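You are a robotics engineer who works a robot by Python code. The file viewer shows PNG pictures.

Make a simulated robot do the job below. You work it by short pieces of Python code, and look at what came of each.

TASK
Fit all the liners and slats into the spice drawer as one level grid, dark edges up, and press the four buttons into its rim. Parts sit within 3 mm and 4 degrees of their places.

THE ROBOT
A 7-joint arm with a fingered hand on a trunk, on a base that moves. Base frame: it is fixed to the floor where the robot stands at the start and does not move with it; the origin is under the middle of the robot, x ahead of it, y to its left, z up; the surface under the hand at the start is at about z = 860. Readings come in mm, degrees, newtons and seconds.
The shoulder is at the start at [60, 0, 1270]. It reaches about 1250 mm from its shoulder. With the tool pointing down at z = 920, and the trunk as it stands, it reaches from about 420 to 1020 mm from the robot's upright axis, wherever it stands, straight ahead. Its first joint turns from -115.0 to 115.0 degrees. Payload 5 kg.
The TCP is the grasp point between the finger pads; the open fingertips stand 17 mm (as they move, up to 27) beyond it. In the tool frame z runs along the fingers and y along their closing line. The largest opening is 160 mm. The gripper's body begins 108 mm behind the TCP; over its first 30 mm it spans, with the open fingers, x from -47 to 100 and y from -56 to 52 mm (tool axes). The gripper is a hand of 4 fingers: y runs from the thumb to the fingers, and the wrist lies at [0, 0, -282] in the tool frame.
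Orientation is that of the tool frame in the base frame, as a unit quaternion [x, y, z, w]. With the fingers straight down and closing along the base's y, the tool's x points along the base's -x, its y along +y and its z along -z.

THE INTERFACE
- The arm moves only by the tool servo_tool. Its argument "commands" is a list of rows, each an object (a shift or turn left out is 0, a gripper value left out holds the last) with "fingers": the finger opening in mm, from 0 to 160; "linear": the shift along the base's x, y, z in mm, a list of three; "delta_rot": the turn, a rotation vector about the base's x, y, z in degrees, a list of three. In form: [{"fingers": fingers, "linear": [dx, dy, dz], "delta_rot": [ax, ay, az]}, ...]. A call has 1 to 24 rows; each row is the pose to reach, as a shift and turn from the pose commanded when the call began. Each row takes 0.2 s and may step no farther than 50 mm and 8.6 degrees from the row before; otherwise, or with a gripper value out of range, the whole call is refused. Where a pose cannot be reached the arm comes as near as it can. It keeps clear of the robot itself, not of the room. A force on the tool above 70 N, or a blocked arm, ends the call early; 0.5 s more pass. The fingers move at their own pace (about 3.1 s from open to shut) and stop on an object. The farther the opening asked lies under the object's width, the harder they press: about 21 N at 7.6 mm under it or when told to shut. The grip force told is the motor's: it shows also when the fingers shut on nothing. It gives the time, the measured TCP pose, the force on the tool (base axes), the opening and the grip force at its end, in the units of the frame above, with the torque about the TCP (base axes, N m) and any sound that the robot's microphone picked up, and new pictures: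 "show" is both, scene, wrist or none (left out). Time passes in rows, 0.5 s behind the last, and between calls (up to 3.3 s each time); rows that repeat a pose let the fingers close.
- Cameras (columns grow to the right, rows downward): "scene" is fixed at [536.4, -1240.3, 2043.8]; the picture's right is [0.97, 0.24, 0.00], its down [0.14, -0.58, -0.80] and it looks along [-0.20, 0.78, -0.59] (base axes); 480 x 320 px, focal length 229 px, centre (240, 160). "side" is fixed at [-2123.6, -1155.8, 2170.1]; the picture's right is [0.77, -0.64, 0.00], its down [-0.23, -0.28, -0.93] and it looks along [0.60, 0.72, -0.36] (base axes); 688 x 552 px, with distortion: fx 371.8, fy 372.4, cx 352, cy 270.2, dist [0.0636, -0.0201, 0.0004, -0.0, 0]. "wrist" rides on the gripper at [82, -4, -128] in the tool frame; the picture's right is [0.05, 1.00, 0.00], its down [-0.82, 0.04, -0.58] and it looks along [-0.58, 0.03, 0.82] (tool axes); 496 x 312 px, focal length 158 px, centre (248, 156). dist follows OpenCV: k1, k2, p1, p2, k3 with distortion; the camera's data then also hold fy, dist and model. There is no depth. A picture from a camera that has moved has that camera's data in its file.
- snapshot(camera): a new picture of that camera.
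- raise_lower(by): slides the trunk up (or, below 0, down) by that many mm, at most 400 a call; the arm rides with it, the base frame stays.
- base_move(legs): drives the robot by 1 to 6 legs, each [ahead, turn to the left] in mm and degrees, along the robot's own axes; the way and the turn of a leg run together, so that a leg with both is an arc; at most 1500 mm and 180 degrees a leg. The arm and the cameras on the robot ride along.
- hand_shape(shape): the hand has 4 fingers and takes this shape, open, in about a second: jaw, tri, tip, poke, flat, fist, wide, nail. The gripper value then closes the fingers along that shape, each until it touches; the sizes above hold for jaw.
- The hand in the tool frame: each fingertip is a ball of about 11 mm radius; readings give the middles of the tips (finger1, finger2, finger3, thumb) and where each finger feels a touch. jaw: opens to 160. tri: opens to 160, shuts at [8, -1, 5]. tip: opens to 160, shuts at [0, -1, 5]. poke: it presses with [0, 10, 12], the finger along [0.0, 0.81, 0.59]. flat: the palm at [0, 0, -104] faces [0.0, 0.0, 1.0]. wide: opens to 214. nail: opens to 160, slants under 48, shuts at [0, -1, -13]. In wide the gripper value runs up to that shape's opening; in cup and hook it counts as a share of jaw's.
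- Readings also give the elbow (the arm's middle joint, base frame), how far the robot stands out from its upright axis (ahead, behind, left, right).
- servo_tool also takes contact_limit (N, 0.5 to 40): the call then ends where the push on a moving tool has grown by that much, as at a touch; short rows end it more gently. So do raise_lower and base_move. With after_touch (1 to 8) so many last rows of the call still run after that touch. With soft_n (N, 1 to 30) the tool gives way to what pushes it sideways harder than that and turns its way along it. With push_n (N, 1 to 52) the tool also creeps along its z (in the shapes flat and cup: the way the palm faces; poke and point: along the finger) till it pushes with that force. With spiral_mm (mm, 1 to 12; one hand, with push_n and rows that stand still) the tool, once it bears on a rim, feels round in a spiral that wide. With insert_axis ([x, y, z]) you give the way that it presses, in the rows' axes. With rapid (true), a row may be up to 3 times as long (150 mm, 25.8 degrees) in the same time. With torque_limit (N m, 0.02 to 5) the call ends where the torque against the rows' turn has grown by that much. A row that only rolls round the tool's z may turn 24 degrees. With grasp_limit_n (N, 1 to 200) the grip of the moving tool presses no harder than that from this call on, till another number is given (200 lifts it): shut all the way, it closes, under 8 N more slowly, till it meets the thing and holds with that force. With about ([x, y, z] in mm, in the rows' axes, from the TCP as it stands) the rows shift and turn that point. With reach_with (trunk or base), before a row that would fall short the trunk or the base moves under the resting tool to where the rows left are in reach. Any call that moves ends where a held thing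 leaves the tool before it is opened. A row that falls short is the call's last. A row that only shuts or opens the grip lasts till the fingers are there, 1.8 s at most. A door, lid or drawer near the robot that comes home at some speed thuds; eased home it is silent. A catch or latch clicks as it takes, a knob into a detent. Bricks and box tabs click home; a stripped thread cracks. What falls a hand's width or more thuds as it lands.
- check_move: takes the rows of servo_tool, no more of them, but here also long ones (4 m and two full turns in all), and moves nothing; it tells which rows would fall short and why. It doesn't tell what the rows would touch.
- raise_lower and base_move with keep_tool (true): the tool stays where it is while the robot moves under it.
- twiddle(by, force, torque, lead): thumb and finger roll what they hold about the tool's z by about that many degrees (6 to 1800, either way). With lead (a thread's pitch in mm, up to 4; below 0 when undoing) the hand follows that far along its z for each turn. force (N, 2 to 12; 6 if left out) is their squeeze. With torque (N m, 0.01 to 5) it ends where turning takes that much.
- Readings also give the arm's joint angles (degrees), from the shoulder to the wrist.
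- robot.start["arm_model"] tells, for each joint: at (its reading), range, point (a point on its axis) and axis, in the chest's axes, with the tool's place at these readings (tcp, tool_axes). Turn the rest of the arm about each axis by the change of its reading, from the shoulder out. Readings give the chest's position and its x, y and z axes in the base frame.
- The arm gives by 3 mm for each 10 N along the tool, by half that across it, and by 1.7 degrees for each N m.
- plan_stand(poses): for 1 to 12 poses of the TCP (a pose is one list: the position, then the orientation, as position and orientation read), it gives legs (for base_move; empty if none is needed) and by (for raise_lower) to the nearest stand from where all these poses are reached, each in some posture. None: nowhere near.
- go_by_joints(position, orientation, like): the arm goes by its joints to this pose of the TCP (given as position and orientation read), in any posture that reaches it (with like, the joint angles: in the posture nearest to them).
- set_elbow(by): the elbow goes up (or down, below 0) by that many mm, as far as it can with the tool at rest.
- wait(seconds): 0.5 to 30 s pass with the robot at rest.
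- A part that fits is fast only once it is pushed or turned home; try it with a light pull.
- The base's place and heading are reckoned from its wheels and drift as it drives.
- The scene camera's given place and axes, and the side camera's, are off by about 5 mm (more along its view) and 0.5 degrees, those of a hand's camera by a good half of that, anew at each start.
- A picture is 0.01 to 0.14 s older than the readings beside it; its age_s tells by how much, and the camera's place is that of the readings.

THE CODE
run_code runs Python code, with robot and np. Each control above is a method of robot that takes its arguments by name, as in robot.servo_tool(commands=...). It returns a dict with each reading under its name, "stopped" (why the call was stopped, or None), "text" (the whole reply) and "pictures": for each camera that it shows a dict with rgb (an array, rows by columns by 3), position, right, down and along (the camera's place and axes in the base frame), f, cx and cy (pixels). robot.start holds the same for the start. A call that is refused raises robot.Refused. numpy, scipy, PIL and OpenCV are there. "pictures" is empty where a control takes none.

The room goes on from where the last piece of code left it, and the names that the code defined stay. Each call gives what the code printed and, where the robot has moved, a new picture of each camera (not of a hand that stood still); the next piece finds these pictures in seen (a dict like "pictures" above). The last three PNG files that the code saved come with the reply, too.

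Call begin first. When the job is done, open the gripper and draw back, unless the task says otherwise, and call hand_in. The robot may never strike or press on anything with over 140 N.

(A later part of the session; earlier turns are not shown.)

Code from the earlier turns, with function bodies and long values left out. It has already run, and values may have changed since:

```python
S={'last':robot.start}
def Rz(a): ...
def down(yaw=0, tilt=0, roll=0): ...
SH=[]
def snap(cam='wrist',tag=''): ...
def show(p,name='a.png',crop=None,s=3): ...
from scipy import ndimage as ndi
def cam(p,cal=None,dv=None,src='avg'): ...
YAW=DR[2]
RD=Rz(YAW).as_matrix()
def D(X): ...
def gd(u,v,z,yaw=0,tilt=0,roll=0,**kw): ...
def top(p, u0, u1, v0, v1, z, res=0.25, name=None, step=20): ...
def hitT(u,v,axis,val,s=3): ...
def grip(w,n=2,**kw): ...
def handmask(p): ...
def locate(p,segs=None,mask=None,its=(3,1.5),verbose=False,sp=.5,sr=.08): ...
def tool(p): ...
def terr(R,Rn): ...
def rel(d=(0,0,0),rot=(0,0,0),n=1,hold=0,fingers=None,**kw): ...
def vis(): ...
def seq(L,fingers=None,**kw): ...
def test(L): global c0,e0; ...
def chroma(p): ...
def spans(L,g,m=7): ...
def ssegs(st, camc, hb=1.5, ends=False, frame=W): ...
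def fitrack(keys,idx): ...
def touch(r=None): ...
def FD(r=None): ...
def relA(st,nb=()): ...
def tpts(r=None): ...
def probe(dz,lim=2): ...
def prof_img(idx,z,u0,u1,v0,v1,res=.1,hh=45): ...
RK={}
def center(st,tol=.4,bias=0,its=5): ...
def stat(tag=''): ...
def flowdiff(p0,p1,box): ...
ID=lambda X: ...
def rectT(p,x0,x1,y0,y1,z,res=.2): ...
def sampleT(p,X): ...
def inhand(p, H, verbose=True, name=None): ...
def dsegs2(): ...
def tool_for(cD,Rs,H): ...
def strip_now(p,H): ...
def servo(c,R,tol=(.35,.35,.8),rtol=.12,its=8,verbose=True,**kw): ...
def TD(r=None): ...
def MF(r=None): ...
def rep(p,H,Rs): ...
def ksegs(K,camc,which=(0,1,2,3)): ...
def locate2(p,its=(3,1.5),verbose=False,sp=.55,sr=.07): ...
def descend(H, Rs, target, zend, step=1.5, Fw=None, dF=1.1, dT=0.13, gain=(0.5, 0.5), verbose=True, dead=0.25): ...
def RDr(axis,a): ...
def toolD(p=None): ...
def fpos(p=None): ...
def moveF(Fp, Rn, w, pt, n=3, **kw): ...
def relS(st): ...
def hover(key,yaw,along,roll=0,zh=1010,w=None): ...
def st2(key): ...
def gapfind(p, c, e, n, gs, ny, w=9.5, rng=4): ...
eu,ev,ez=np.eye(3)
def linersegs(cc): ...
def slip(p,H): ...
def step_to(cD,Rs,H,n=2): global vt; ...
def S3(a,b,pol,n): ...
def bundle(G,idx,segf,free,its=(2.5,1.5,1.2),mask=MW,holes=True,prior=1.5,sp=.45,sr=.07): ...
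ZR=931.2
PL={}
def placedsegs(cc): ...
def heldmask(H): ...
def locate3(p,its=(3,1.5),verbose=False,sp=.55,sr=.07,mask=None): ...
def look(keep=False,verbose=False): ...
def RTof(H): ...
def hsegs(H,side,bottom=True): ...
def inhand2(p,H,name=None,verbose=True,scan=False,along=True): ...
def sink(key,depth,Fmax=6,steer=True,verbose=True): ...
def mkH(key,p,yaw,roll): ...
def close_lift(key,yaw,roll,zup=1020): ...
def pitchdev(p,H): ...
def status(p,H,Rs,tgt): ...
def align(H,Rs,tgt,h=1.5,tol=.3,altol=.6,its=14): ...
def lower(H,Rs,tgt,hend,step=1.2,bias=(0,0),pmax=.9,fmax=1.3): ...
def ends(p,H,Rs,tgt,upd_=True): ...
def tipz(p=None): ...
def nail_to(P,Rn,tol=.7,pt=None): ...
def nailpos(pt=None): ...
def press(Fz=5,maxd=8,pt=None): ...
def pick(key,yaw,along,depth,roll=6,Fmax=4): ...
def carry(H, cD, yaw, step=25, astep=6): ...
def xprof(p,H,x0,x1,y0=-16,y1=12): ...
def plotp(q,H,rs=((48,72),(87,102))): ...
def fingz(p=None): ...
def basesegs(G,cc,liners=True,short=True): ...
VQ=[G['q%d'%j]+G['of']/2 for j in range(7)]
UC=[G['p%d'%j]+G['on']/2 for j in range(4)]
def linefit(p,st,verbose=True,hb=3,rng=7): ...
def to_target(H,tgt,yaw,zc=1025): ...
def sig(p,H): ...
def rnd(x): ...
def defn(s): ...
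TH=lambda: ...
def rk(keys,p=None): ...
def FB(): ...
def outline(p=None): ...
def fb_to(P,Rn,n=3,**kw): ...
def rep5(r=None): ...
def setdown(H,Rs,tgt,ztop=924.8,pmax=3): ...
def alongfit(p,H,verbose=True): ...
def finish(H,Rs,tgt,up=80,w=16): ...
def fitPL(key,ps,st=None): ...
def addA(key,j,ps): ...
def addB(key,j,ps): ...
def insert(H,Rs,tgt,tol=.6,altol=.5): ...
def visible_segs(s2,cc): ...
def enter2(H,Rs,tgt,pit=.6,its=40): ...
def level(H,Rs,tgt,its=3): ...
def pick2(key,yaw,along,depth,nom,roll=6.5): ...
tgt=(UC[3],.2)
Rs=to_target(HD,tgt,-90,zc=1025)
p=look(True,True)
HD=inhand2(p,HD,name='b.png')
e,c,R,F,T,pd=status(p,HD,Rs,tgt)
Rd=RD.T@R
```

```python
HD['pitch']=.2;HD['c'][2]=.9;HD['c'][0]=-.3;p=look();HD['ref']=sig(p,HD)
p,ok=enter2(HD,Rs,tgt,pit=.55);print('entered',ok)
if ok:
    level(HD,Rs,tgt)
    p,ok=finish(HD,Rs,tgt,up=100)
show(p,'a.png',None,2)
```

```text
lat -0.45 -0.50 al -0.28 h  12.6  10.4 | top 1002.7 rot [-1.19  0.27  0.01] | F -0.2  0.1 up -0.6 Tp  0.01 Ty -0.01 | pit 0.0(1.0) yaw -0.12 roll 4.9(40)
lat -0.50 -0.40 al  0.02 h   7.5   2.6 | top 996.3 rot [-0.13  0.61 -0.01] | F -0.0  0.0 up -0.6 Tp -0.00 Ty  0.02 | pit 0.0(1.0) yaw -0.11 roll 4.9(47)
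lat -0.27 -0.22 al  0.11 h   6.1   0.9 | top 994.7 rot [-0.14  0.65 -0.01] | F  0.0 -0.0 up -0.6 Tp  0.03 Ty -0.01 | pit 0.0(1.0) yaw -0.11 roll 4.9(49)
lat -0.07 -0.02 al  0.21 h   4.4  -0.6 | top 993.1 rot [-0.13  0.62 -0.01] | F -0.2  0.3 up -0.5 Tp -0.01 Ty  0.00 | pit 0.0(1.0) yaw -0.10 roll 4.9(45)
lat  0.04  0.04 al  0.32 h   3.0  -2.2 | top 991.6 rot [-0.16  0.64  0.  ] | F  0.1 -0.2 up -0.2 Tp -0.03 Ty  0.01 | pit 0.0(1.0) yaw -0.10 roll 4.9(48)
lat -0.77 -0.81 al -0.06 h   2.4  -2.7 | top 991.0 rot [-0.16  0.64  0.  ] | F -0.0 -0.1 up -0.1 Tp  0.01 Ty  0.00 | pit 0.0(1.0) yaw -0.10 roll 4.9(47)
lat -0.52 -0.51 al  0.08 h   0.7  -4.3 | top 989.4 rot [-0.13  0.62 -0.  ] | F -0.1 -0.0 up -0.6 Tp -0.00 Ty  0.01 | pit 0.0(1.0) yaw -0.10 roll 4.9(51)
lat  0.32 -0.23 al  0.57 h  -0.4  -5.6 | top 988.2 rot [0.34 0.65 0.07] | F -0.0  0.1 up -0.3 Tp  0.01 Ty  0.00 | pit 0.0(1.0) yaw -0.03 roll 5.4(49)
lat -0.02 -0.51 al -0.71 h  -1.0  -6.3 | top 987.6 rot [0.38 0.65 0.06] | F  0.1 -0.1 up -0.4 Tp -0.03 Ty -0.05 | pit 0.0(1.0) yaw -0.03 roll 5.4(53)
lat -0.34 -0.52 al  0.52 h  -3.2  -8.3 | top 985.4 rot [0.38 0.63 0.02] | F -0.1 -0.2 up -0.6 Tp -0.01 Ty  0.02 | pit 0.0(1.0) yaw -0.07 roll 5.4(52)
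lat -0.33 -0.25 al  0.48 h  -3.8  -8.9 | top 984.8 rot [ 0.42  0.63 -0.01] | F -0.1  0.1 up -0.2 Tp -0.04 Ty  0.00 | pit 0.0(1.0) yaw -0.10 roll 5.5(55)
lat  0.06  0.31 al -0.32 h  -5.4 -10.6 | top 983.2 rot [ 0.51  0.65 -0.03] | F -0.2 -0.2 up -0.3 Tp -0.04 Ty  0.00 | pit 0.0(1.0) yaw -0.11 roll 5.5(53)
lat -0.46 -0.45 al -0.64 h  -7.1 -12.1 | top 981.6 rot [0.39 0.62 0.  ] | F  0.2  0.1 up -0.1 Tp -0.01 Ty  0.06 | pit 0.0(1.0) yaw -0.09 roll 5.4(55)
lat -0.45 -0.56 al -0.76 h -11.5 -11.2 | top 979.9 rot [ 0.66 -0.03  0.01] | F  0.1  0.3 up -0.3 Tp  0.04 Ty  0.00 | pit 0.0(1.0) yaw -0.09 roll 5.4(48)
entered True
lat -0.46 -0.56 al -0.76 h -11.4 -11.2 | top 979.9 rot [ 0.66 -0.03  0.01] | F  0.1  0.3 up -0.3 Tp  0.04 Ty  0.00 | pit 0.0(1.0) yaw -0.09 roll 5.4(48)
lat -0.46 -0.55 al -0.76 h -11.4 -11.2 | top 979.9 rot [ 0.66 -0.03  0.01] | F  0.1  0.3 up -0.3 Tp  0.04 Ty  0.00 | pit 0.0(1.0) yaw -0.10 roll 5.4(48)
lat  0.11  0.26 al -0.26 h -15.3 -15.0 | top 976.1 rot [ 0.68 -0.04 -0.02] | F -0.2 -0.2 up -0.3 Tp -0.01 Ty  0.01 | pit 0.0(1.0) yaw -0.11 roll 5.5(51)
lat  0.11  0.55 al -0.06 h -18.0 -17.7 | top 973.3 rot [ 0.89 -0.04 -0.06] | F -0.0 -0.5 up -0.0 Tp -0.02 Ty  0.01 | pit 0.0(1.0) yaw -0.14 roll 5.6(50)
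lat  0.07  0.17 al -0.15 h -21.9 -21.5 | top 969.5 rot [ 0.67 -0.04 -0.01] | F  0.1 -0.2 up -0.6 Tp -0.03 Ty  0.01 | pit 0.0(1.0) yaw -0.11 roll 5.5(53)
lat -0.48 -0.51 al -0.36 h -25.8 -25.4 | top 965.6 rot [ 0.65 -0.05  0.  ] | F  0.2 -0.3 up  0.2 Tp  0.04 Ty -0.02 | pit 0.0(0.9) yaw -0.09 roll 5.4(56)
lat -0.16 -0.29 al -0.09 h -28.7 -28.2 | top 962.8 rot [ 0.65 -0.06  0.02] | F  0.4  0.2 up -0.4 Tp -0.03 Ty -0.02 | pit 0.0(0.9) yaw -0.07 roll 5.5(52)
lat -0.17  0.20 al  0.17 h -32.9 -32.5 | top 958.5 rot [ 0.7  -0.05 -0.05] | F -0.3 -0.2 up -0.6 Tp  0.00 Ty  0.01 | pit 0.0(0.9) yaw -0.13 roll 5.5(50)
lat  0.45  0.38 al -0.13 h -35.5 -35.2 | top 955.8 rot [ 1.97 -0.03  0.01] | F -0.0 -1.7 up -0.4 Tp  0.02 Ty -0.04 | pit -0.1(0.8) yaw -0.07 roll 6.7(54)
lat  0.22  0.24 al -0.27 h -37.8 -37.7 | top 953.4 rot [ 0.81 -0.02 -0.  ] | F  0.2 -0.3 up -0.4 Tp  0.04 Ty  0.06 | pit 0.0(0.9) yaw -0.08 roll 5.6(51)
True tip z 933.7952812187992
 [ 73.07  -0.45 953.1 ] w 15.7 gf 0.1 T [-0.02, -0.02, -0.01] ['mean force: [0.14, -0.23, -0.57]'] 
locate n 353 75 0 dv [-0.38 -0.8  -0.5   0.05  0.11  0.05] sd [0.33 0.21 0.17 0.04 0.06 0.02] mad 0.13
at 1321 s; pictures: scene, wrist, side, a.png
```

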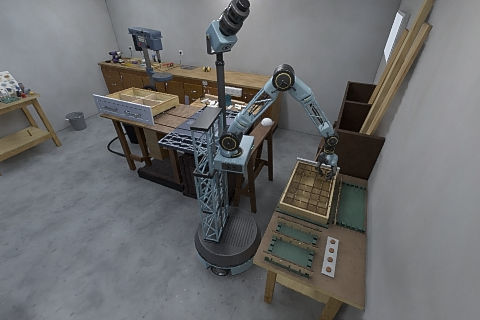

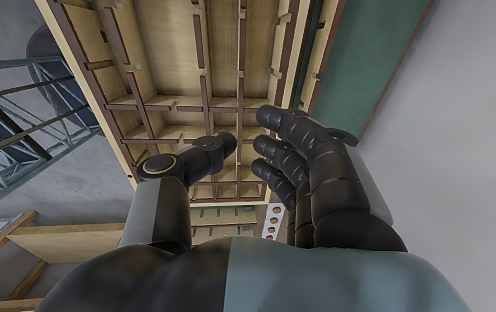

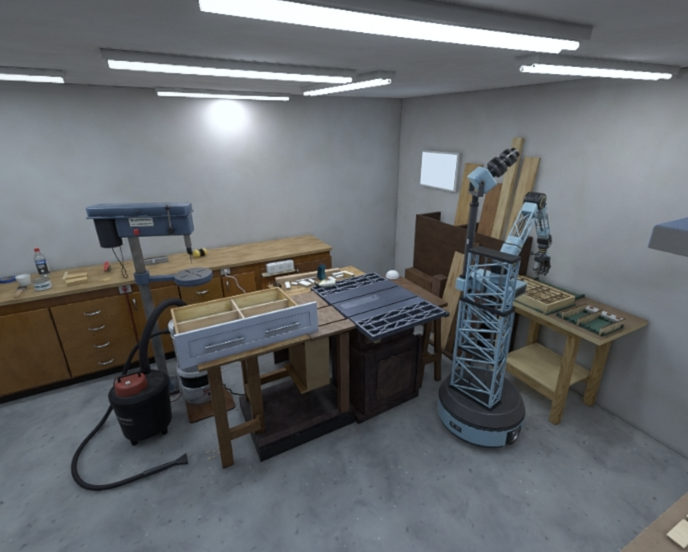

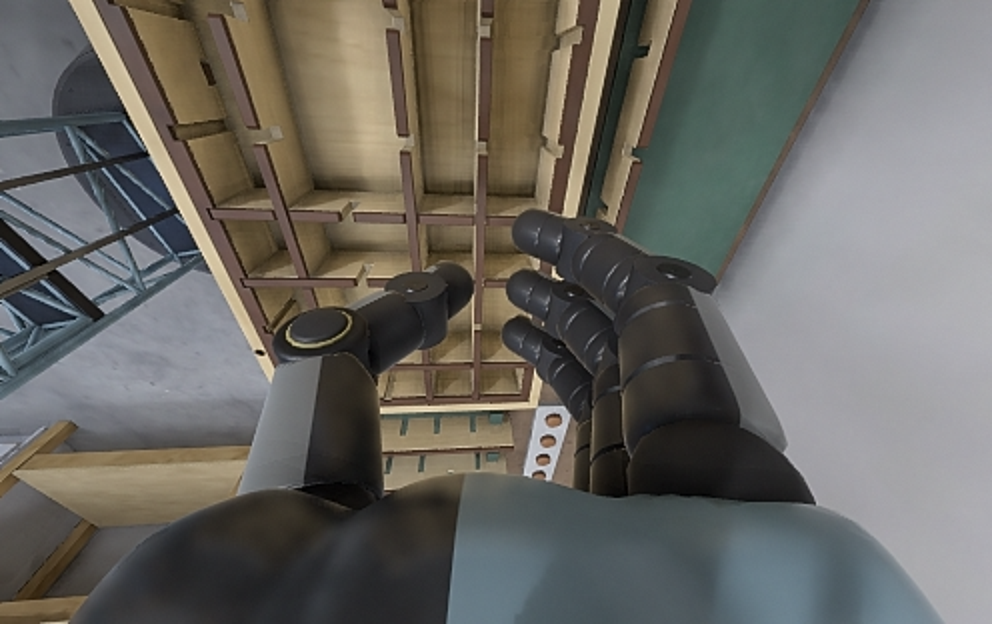

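```python
addB('B2',3,[p])
for v in (130,-220):
    gd(-70,v,1040,-90,hold=2);q=look(True);st=PL.pop('B2');fitPL('B2',[q],st);s_=PL['B2'];PL['B2']=st
    d=(s_['c'][0]-np.tan(np.radians(s_['ang']-90))*(v+60))-(st['c'][0]-np.tan(np.radians(st['ang']-90))*(v+60));cc=D(cam(q)[1]);print('height error %.1f'%(d*(cc[2]-ZR)/(72.8-cc[0])))
gd(0,-440,1040,-180,hold=1);p=look();rk(['A4'],p);print(RK['A4']['c'])
pick2('A4',-180,-5.5,3,-463.6,roll=7)
HD=close_lift('A4',-180,7,zup=1030);HD['rmin']=3.5;HD['ref']=sig(SH[-1],HD);print(HD['wt'],HD['gaps'],HD['bg']);o=alongfit(SH[-1],HD)
```

```text
B2 offset -0.43 angle 0.09 n [73] mad 0.21
B2 offset 0.28 angle -0.21 n [35] mad 0.08
height error 0.7
B2 offset 0.41 angle -0.23 n [44] mad 0.10
height error -1.8
[   0.5 -467.8  925.4]
centred off 0.30 [  -4.51 -467.6   947.84] line [-0.1  0.   0. ]
ori err [-0.22  0.18 -0.08] along [-0.49 -0.   -0.  ]
centred off 0.36 [  -5.58 -467.49  937.24] line [-0.05  0.    0.  ]
off -0.24 [  -4.53 -467.74  921.49] 0.3 [ 0.1 -0.  -0. ] 9.3 [None, None, None, None]
off -0.18 [  -5.03 -464.93  922.2 ] 3.0 [-0.1  0.   0.2] 9.3 [None, None, None, None]
off 0.15 [  -5.04 -464.9   922.  ] 2.7 [ 0.2  0.1 -0. ] 7.7 [[3.8, 4.2], [4.4, 4.4], [4.2, 4.5], [-4.3, 4.4]]
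off 0.13 [  -5.05 -464.92  922.01] 2.7 [-0.3  0.1 -0.1] 6.2 [[3.9, 3.8], [4.1, 4.7], [4.8, 4.5], [-4.4, 4.8]]
[ 0.1 -0.1 -0.6] 6.2 [[3.4, 4.3], [4.7, 4.8], [4.4, 4.1], [-3.8, 4.2]]
[ 0.1 -0.3 -0.8] 6.2 [[4.2, 3.7], [3.5, 5.2], [5.6, 4.8], [-3.5, 5.4]]
 [  -5.5  -464.68 1030.8 ] w 6.1 gf 21.0 T [0.02, -0.03, -0.01] ['mean force: [0.0, -0.08, -0.51]', 'touch: [[29.9, 3.8, 4.3], [-0.2, 3.2, 4.8], [-30.5, 3.9, 4.8], [0.7, -4.7, 4.3]]'] 
in hand c [5.56 0.68 1.95] yaw -0.95 roll 8.21 (66) gaps [[33.8, 0.5, 49.0]]
0.51 [np.float64(33.8)] [np.float64(81.7), np.float64(-16.1), np.float64(-72.1)]
along (gap, offset, width, strength) [[33.8, -0.48, 9.45, 45.65]]
at 1351 s; pictures: scene, wrist, side, b.png, a.png
```

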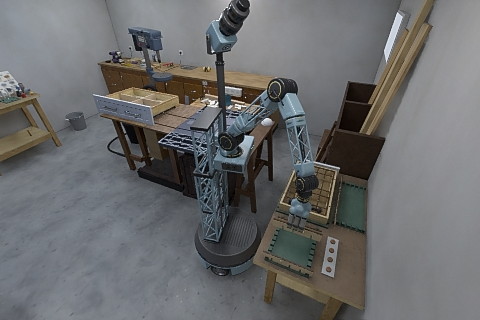

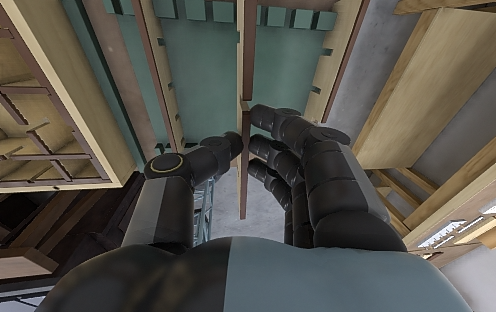

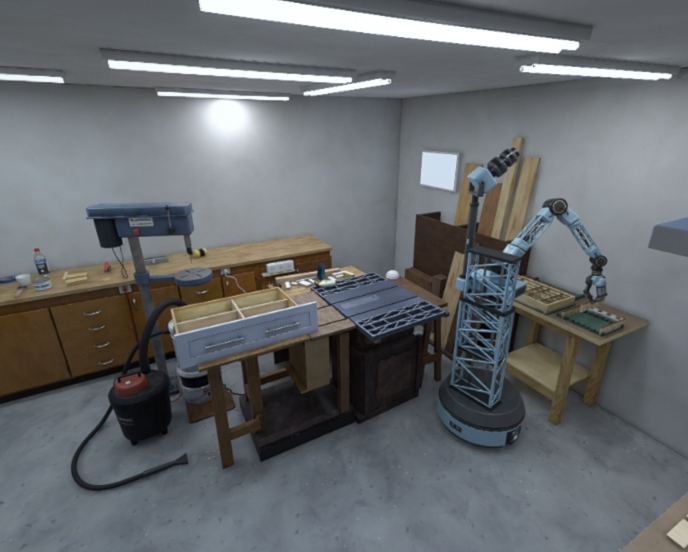

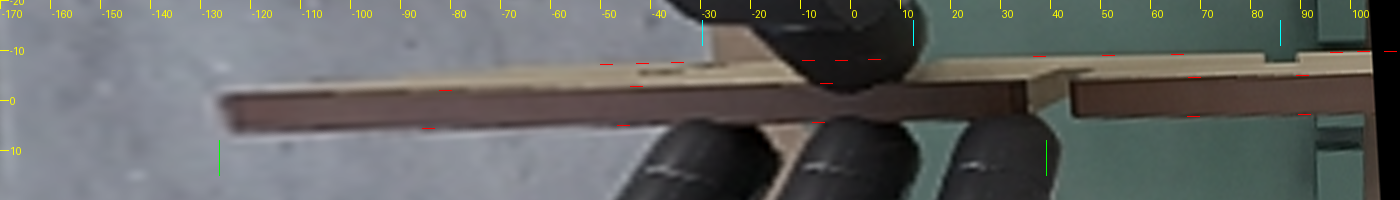

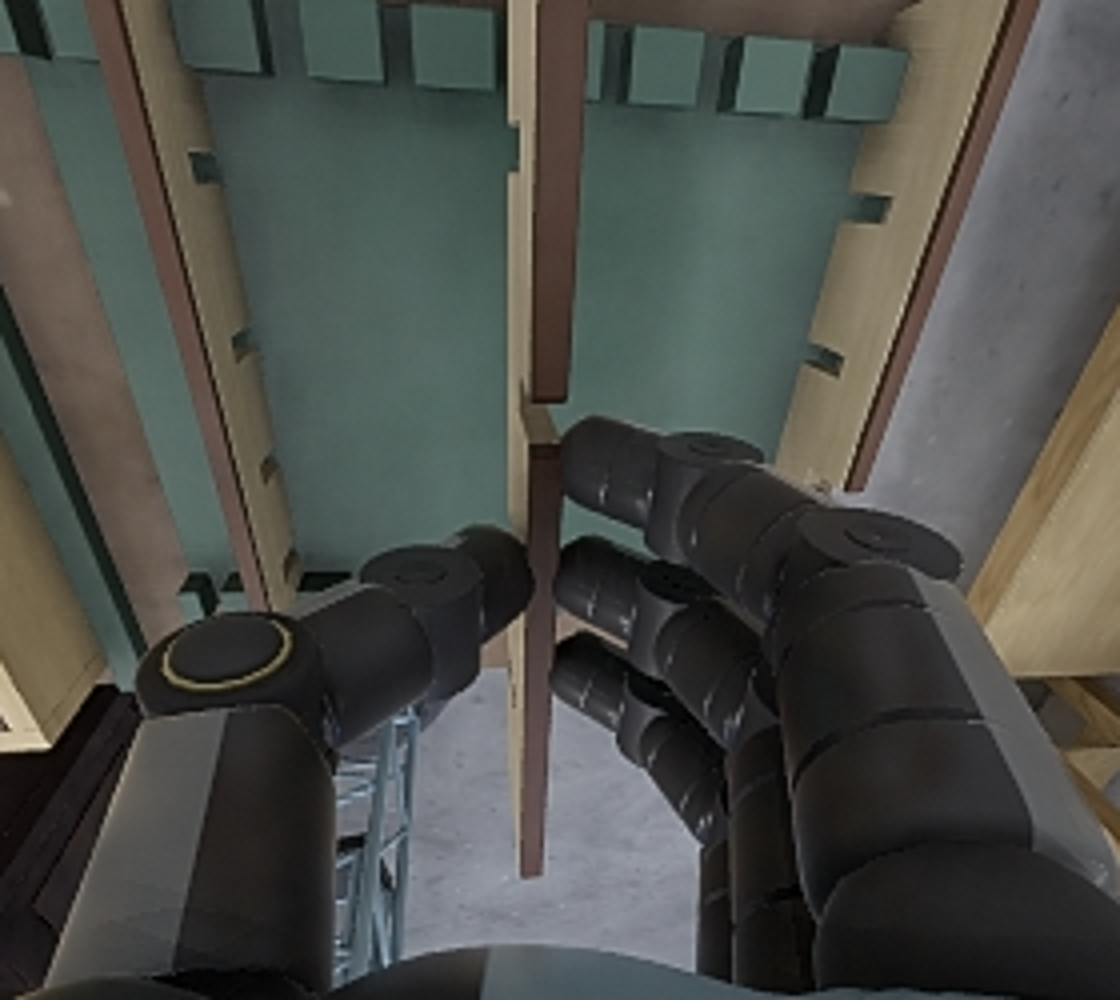

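```python
HD['c'][0]=5.2;HD['pitch']=.35;S['H']=HD
tgt=(.6,VQ[1])
Rs=to_target(HD,tgt,0,zc=1030)
p=look(True,True);HD=inhand2(p,HD,name='b.png');S['H']=HD;HD['ref']=sig(p,HD);o=alongfit(p,HD)
e,c,R,F,T,pd=status(p,HD,Rs,tgt);show(p,'a.png',None,2)
Rd=RD.T@R;print('top notches at u',[(c+Rd@[g,0,0])[0].round(1) for g in HD['gaps']],'bottom',[(c+Rd@[g,0,60])[0].round(1) for g in HD['bg']])
```

```text
joints [42.4, 33.7, 36.6, 120.7, -21.4, 32.8, -70.6] elbow [421.3, -188.6, 1664.2]
locate n 496 18 1 dv [-0.65 -1.2   0.12  0.12 -0.02  0.03] sd [0.15 0.13 0.1  0.02 0.03 0.02] mad 0.16
in hand c [5.2  0.51 1.95] yaw -0.73 roll 7.28 (16) gaps [[33.8, 1.0, 109.0]]
along (gap, offset, width, strength) [[33.8, -0.03, 9.45, 62.82]]
lat -0.13 -0.71 al  0.86 h  10.8  11.4 | top 1002.3 rot [-1.12 -0.14  0.13] | F -0.4  0.1 up -0.1 Tp  0.03 Ty -0.04 | pit 0.0(1.0) yaw -0.73 roll 7.2(16)
top notches at u [np.float64(-34.2)] bottom [np.float64(-82.0), np.float64(15.8), np.float64(71.8)]
at 1359 s; pictures: scene, wrist, side, b.png, a.png
```

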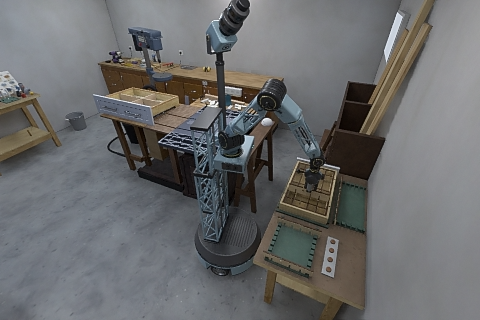

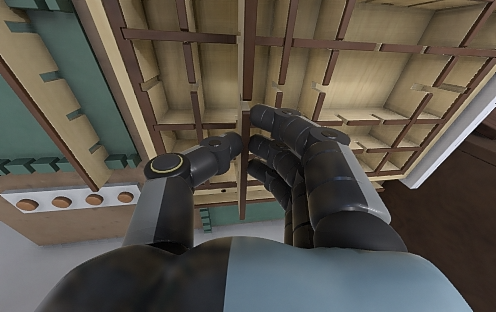

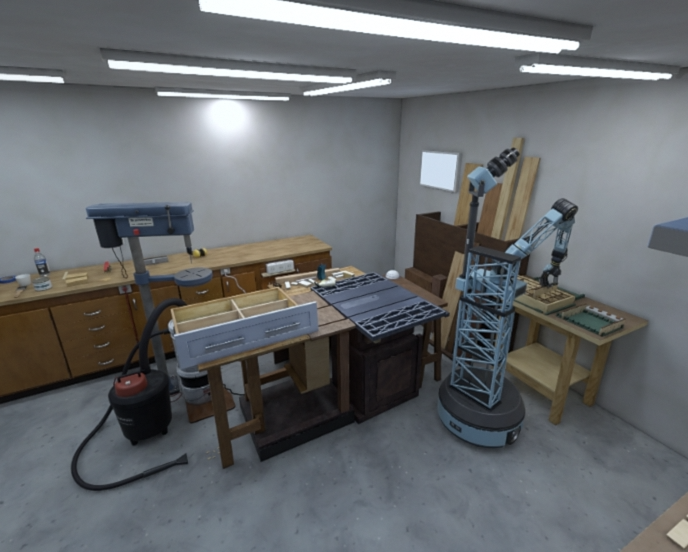

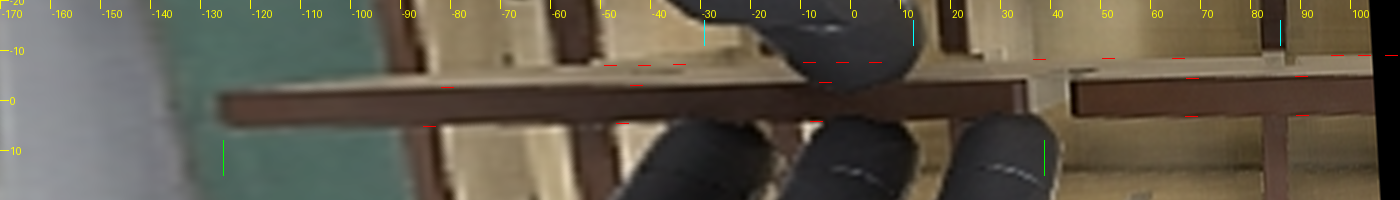

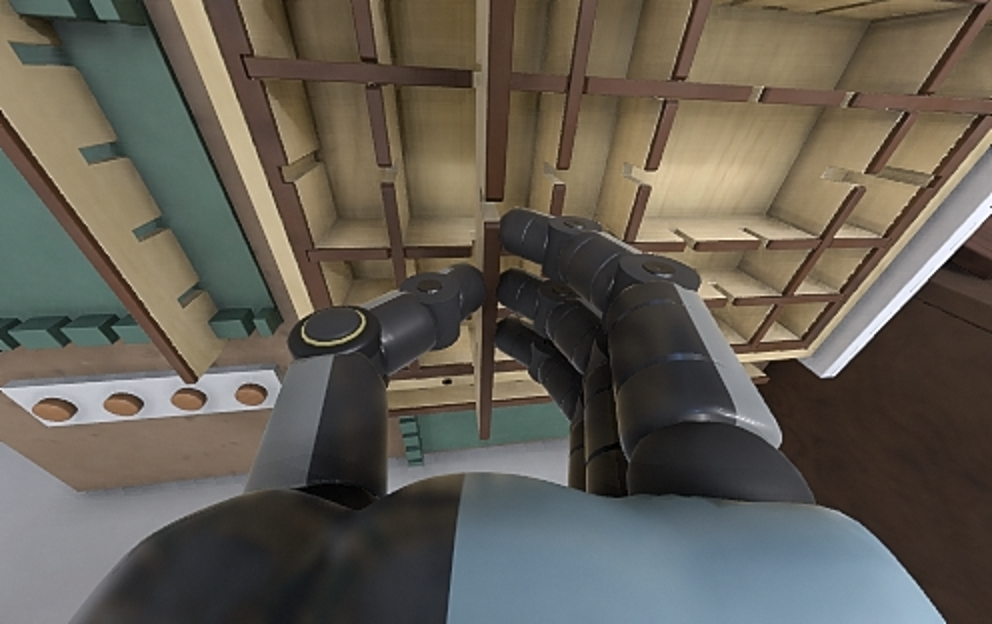

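```python
_pitchdev=pitchdev
def farend(p,H):
    R=RTof(H).as_matrix();s=np.arange(-7,7.01,.1)
    X=H['c']+(-H['L']+s)[:,None,None]*R[:,0]+np.array([-1.5,0,1.5])[None,:,None]*R[:,1]
    col=sampleT(p,X).mean(1);ref=col[-15:].mean(0);d=np.linalg.norm(col-ref,axis=1)
    g=-ndi.gaussian_filter1d(d,10,order=1)*10;k=g.argmax();return s[k],g[k]
def pitchdev(p,H):
    if not H.get('useend'): return _pitchdev(p,H)
    s,g=farend(p,H)
    if g<5: return 0.,0.
    return np.degrees((s-.9)*134/210/126)/.7,g     # scaled like the notch tracker
HD['pitch']=.1;HD['useend']=True;print(farend(p,HD),pitchdev(p,HD))
p,ok=align(HD,Rs,tgt,h=2,tol=.6,altol=.5);print('aligned',ok,'pitch %.2f'%HD['pitch'])
if ok: p,ok=lower(HD,Rs,tgt,-7,pmax=1.3);print('entered',ok)
inhand2(p,HD,name='b.png');
```

```text
(np.float64(-0.40000000000002345), np.float64(14.32394407393998)) (np.float64(-0.5388686314209654), np.float64(14.32394407393998))
lat -0.06 -0.81 al  0.60 h  10.2  12.0 | top 1002.3 rot [-1.11 -0.39  0.16] | F -0.4  0.1 up -0.1 Tp  0.03 Ty -0.04 | pit -0.5(13.8) yaw -0.73 roll 7.3(15)
lat  0.04 -0.97 al  0.21 h   9.4  12.9 | top 1002.3 rot [-1.08 -0.76  0.21] | F -0.4  0.1 up -0.1 Tp  0.03 Ty -0.04 | pit 0.0(14.0) yaw -0.73 roll 7.3(15)
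lat  0.78  0.35 al -0.12 h   5.2   5.8 | top 996.7 rot [-0.25 -0.13  0.09] | F  0.1  0.1 up -0.5 Tp  0.01 Ty -0.01 | pit 0.1(17.2) yaw -0.83 roll 7.2(15)
lat  0.22 -0.21 al  0.69 h   2.6   3.3 | top 994.1 rot [-0.27 -0.14  0.09] | F  0.0  0.2 up -0.9 Tp  0.01 Ty -0.03 | pit 0.2(15.6) yaw -0.84 roll 7.2(14)
lat  0.49  0.04 al  0.07 h   2.2   2.8 | top 993.7 rot [-0.26 -0.13  0.1 ] | F -0.2 -0.4 up -0.1 Tp -0.01 Ty  0.02 | pit 0.1(14.3) yaw -0.83 roll 7.2(13)
aligned True pitch -0.28
lat  0.49  0.05 al  0.07 h   2.2   2.8 | top 993.7 rot [-0.26 -0.13  0.1 ] | F -0.2 -0.4 up -0.1 Tp -0.01 Ty  0.02 | pit 0.1(15.3) yaw -0.83 roll 7.2(14)
lat  0.40 -0.05 al -0.24 h   0.7   1.3 | top 992.2 rot [-0.27 -0.13  0.1 ] | F  0.3 -0.1 up -0.1 Tp -0.01 Ty  0.00 | pit 0.1(15.9) yaw -0.83 roll 7.2(14)
lat  0.44  0.01 al -0.40 h   0.0   0.5 | top 991.5 rot [-0.28 -0.12  0.09] | F -0.1 -0.2 up -0.3 Tp  0.05 Ty -0.01 | pit 0.1(14.9) yaw -0.84 roll 7.2(13)
lat  0.38  0.45 al -0.51 h  -1.4  -0.8 | top 990.1 rot [-0.6  -0.13 -0.01] | F -0.1  0.4 up -0.0 Tp -0.00 Ty -0.01 | pit 0.1(15.8) yaw -0.95 roll 6.9(16)
lat -0.07  0.03 al  0.35 h  -2.8  -2.1 | top 988.7 rot [-0.6  -0.15 -0.02] | F  0.1  0.1 up -0.4 Tp  0.02 Ty -0.01 | pit 0.1(15.5) yaw -0.95 roll 6.9(15)
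lat -0.01  0.09 al  0.12 h  -3.6  -2.9 | top 987.9 rot [-0.6  -0.14 -0.02] | F -0.0 -0.3 up -0.7 Tp  0.00 Ty  0.01 | pit 0.1(15.8) yaw -0.95 roll 6.9(15)
lat  0.04  0.03 al -0.06 h  -5.0  -4.3 | top 986.5 rot [-0.56 -0.15  0.  ] | F -0.1 -0.2 up -0.3 Tp  0.01 Ty -0.01 | pit 0.2(16.4) yaw -0.94 roll 6.9(15)
lat  0.30  0.19 al -0.87 h  -6.3  -5.6 | top 985.2 rot [-0.55 -0.15  0.02] | F  0.1 -0.1 up -0.1 Tp -0.01 Ty  0.01 | pit 0.0(18.1) yaw -0.92 roll 7.0(16)
lat -0.44 -0.31 al  0.38 h  -6.2  -7.2 | top 984.5 rot [-0.55  0.22 -0.03] | F -0.7  0.0 up  0.2 Tp -0.04 Ty -0.01 | pit 0.2(14.9) yaw -0.97 roll 6.8(20)
entered True
in hand c [5.2  0.23 1.95] yaw -0.97 roll 6.74 (20) gaps [[33.8, 0.8, 96.6]]
at 1369 s; pictures: scene, wrist, side, b.png
```

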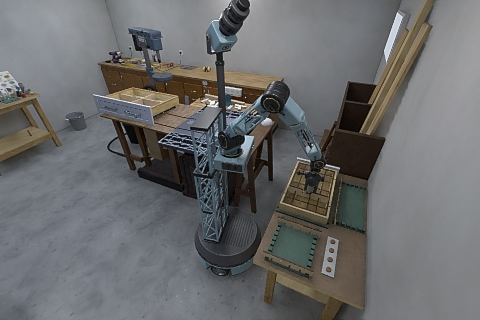

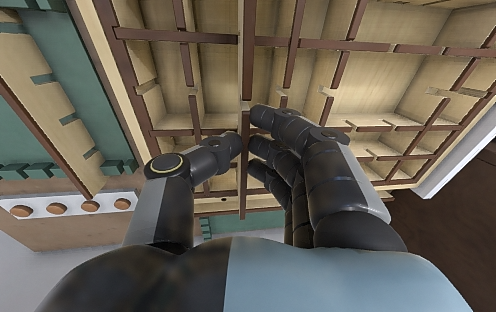

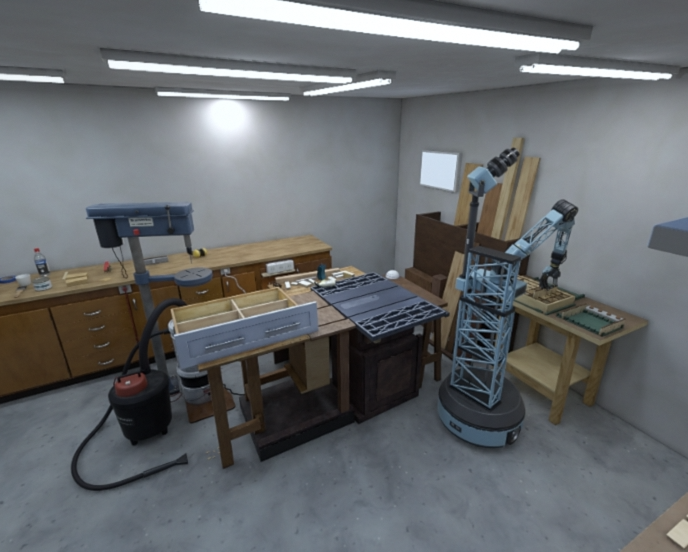

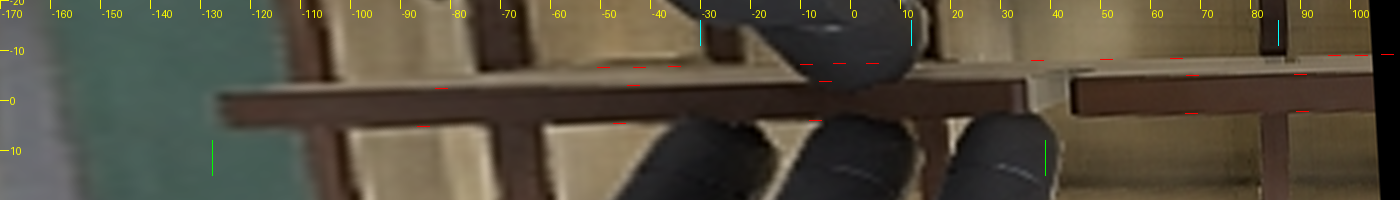

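```python
p,ok=finish(HD,Rs,tgt);show(p,'a.png',None,2)
top(p,-155,155,-160,-80,931.2,.25,'b.png',step=20)
```

```text
lat -0.43 -0.31 al  0.38 h  -6.2  -7.2 | top 984.5 rot [-0.56  0.22 -0.03] | F -0.7  0.0 up  0.2 Tp -0.04 Ty -0.01 | pit 0.2(15.3) yaw -0.97 roll 6.7(20)
lat -0.50 -0.50 al  0.34 h  -9.8 -10.9 | top 980.9 rot [-0.59  0.25 -0.  ] | F  0.1  0.2 up -0.4 Tp -0.00 Ty  0.05 | pit 0.1(16.1) yaw -0.95 roll 6.7(18)
lat -0.21 -0.28 al  1.24 h -14.2 -15.2 | top 976.5 rot [-0.49  0.22  0.01] | F  0.7 -0.3 up -0.7 Tp  0.01 Ty  0.02 | pit 0.2(16.6) yaw -0.93 roll 6.8(18)
lat -0.29 -0.88 al  0.72 h -17.3 -18.5 | top 973.3 rot [-1.32  0.25  0.12] | F -0.0  0.0 up -0.0 Tp  0.02 Ty  0.00 | pit 0.1(16.4) yaw -0.86 roll 6.0(16)
lat  0.29 -0.36 al  0.08 h -19.8 -21.0 | top 970.8 rot [-0.42  0.25  0.14] | F  0.5 -0.3 up  0.3 Tp -0.02 Ty -0.01 | pit 0.1(14.5) yaw -0.83 roll 6.8(13)
lat  0.32 -0.37 al -0.06 h -24.2 -25.5 | top 966.3 rot [-0.36  0.28  0.15] | F -0.3 -0.2 up -0.4 Tp  0.02 Ty  0.00 | pit -1.9(9.7) yaw -0.81 roll 6.9(14)
CATCH None
False tip z 947.0577077348858
at 1374 s; pictures: scene, wrist, side, a.png, b.png
```

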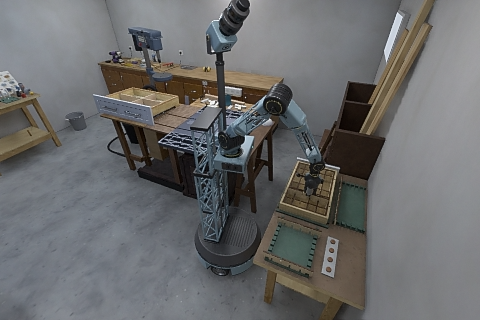

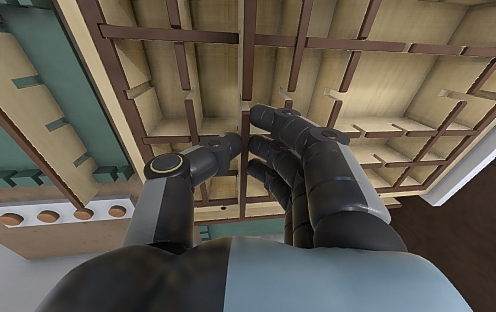

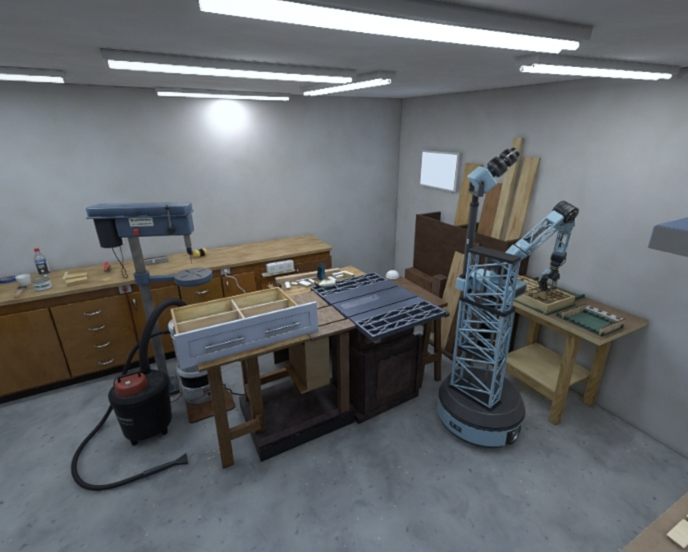

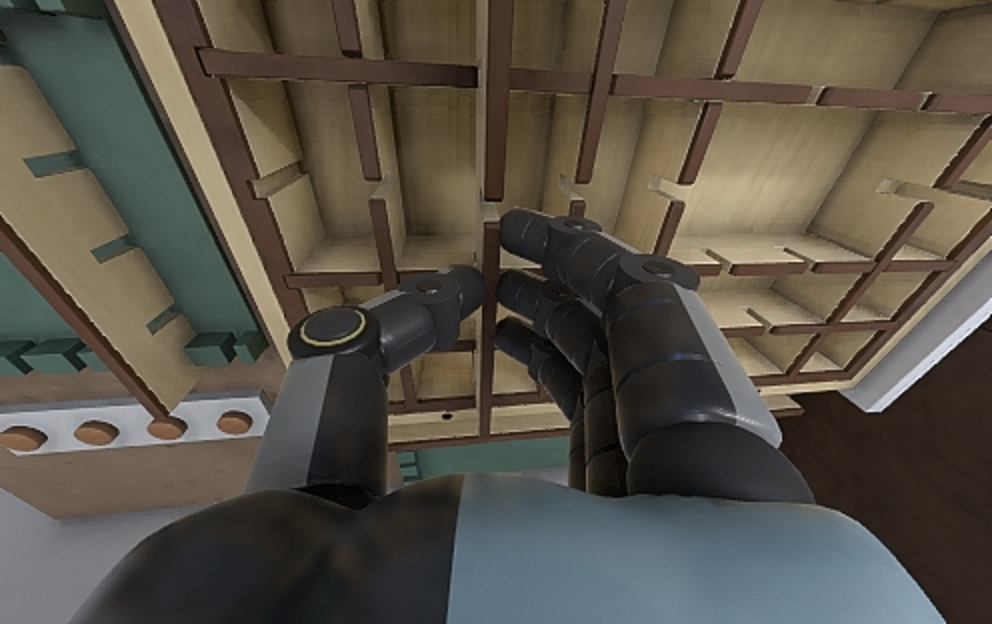

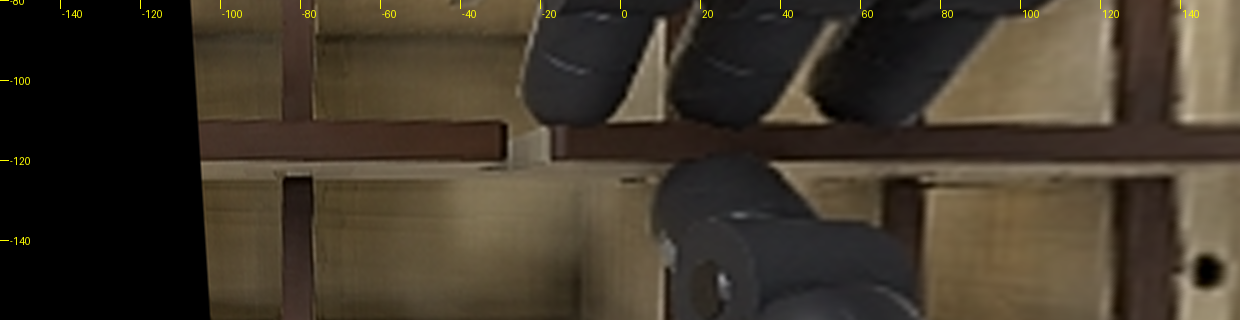

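```python
_pd2=pitchdev
def pitchdev(p,H): return (0.,0.) if H.get('nopitch') else _pd2(p,H)
HD['nopitch']=True
p,ok=finish(HD,Rs,tgt);show(p,'a.png',None,2)
top(p,-155,155,-160,-80,931.2,.25,'b.png',step=20)
```

```text
lat  0.32 -0.36 al -0.06 h -24.2 -25.5 | top 966.3 rot [-0.36  0.28  0.15] | F -0.3 -0.2 up -0.4 Tp  0.02 Ty  0.00 | pit 0.0(0.0) yaw -0.81 roll 6.9(15)
lat  0.21 -0.41 al -0.23 h -27.5 -28.6 | top 963.2 rot [-0.43  0.24  0.13] | F -0.1 -0.2 up  0.3 Tp -0.01 Ty  0.01 | pit 0.0(0.0) yaw -0.84 roll 6.8(15)
lat -0.08 -0.50 al -0.62 h -31.1 -32.2 | top 959.5 rot [-0.58  0.24  0.09] | F -0.2 -0.4 up -0.3 Tp  0.01 Ty  0.02 | pit 0.0(0.0) yaw -0.87 roll 6.7(14)
lat -0.28 -0.13 al -0.49 h -35.0 -35.8 | top 955.8 rot [-0.75  0.17 -0.03] | F -1.2 -0.2 up -0.2 Tp -0.06 Ty  0.02 | pit 0.0(0.0) yaw -0.97 roll 6.5(14)
lat -0.35 -0.30 al -0.72 h -37.9 -39.0 | top 952.7 rot [-0.9   0.24 -0.01] | F -0.4 -0.1 up -0.4 Tp -0.01 Ty  0.01 | pit 0.0(0.0) yaw -0.94 roll 6.4(12)
True tip z 933.4338893758315
 [   6.51 -120.38  954.8 ] w 17.1 gf 0.1 T [-0.02, 0.0, 0.0] ['mean force: [0.2, -0.02, -0.18]'] 
locate n 527 29 0 dv [ 0.3  -0.86 -1.72  0.09  0.01  0.09] sd [0.17 0.16 0.12 0.03 0.03 0.02] mad 0.15
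at 1382 s; pictures: scene, wrist, side, a.png, b.png
```

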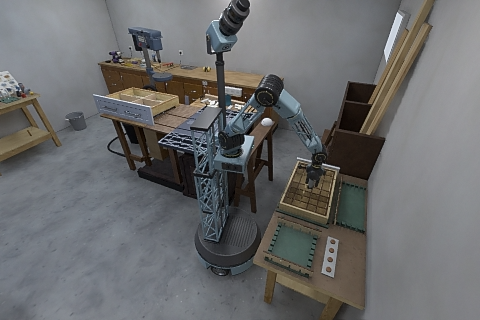

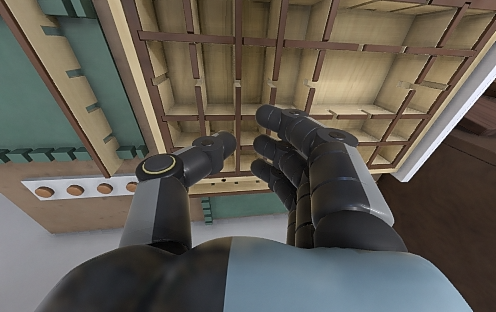

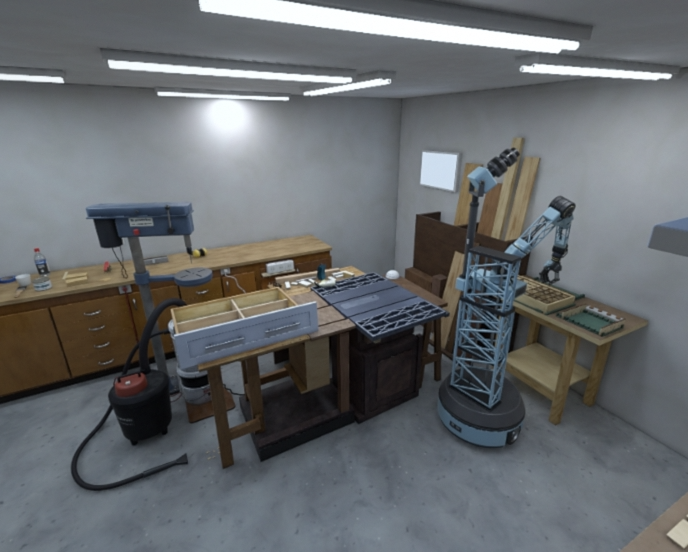

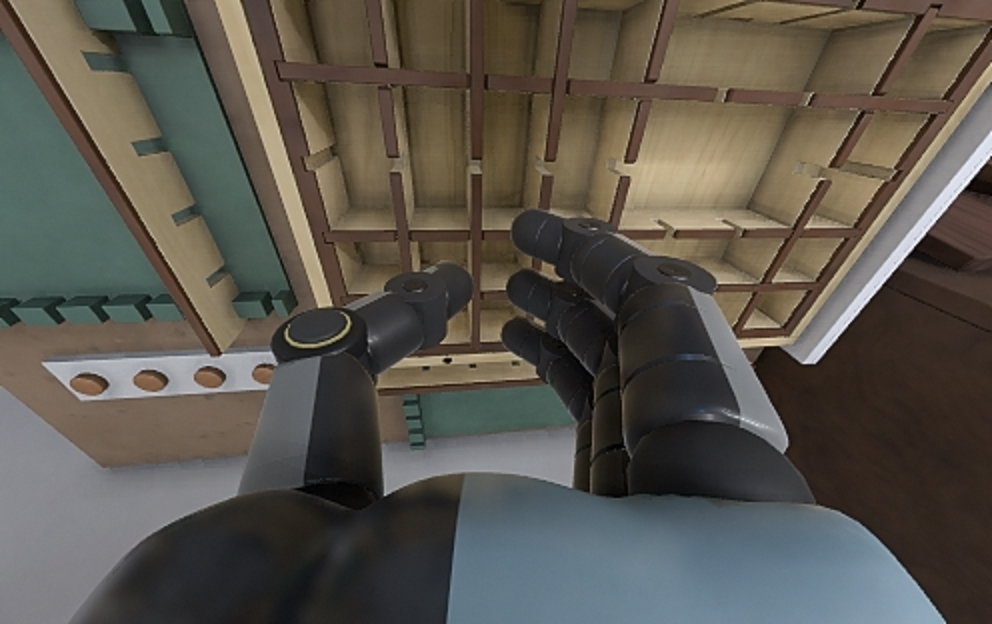

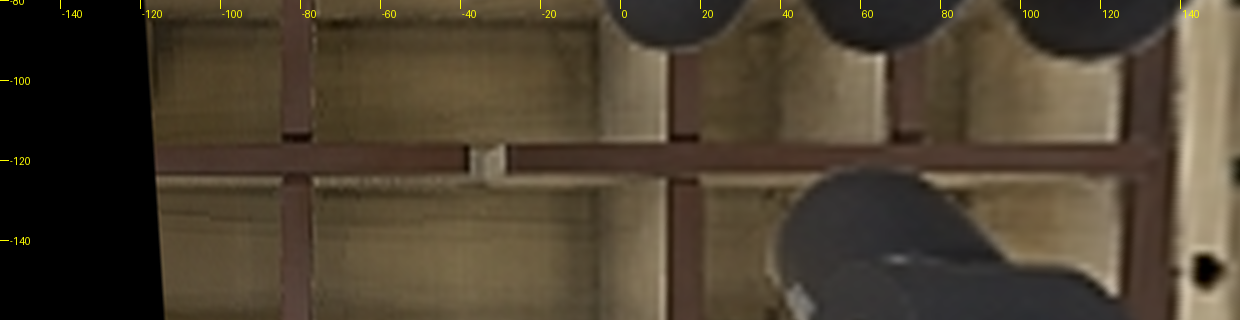

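```python
addA('A4',1,[p])
gd(0,-607,1030,0,hold=1);print(S['last']['joint angles'],S['last']['elbow']);p=snap();SH.pop();rk(['A8'],p);print(RK['A8']['c'])
pick2('A8',0,5.5,3,-607.8,roll=7)
HD=close_lift('A8',0,7,zup=1025);HD['rmin']=3.5;HD['useend']=True;HD['ref']=sig(SH[-1],HD);print(HD['wt'],HD['gaps'],HD['bg']);o=alongfit(SH[-1],HD);print(farend(SH[-1],HD))
```

```text
A4 offset 0.03 angle 0.16 n [56] mad 0.19
[72.1, 45.0, 30.0, 95.0, -28.4, 47.6, -108.6] [312.5, -358.3, 1594.3]
[   0.5 -611.7  925.4]
centred off 0.13 [   5.44 -611.97  947.24] line [-0.4  0.   0. ]
ori err [-0.27  0.18 -0.19] along [0.56 0.   0.  ]
centred off -0.27 [   6.56 -613.12  938.46] line [-1.15  0.    0.  ]
off 0.56 [   6.6  -611.64  921.9 ] -0.5 [-0.3  0.3 -0.1] 9.3 [None, None, None, None]
off -0.81 [   5.91 -608.61  923.84] 3.9 [-0.2 -0.2  0.1] 9.3 [None, None, None, None]
off -0.65 [   5.92 -608.65  923.59] 3.7 [-0.2 -0.  -0.4] 7.6 [[4.3, 4.4], [5.1, 4.5], [4.0, 4.2], [-4.1, 5.5]]
off -0.94 [   5.97 -608.64  923.59] 4.0 [ 0.1  0.1 -0. ] 6.7 [[4.8, 4.4], [4.8, 5.1], [5.0, 4.9], [-3.3, 4.2]]
[-0.2 -0.2 -0.7] 6.7 [[5.1, 4.4], [4.6, 5.2], [5.4, 5.0], [-3.2, 4.1]]
[-0.  -0.3 -0.7] 6.7 [[4.8, 4.8], [4.5, 4.5], [5.1, 4.9], [-3.4, 3.9]]
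 [   6.38 -610.04 1024.5 ] w 6.3 gf 20.6 T [0.01, 0.01, 0.02] ['mean force: [-0.08, 0.21, -0.6]', 'touch: [[30.7, 4.6, 4.6], [0.1, 4.6, 4.7], [-30.1, 4.8, 5.0], [0.3, -3.0, 3.9]]'] 
in hand c [5.47 1.11 2.83] yaw 0.05 roll 6.88 (46) gaps [[33.8, 0.7, 74.7]]
0.6 [np.float64(33.8)] [np.float64(81.7), np.float64(-16.1), np.float64(-72.1)]
along (gap, offset, width, strength) [[33.8, -0.28, 8.95, 47.42]]
(np.float64(-1.7000000000000188), np.float64(26.474688435895075))
at 1407 s; pictures: scene, wrist, side, b.png, a.png
```

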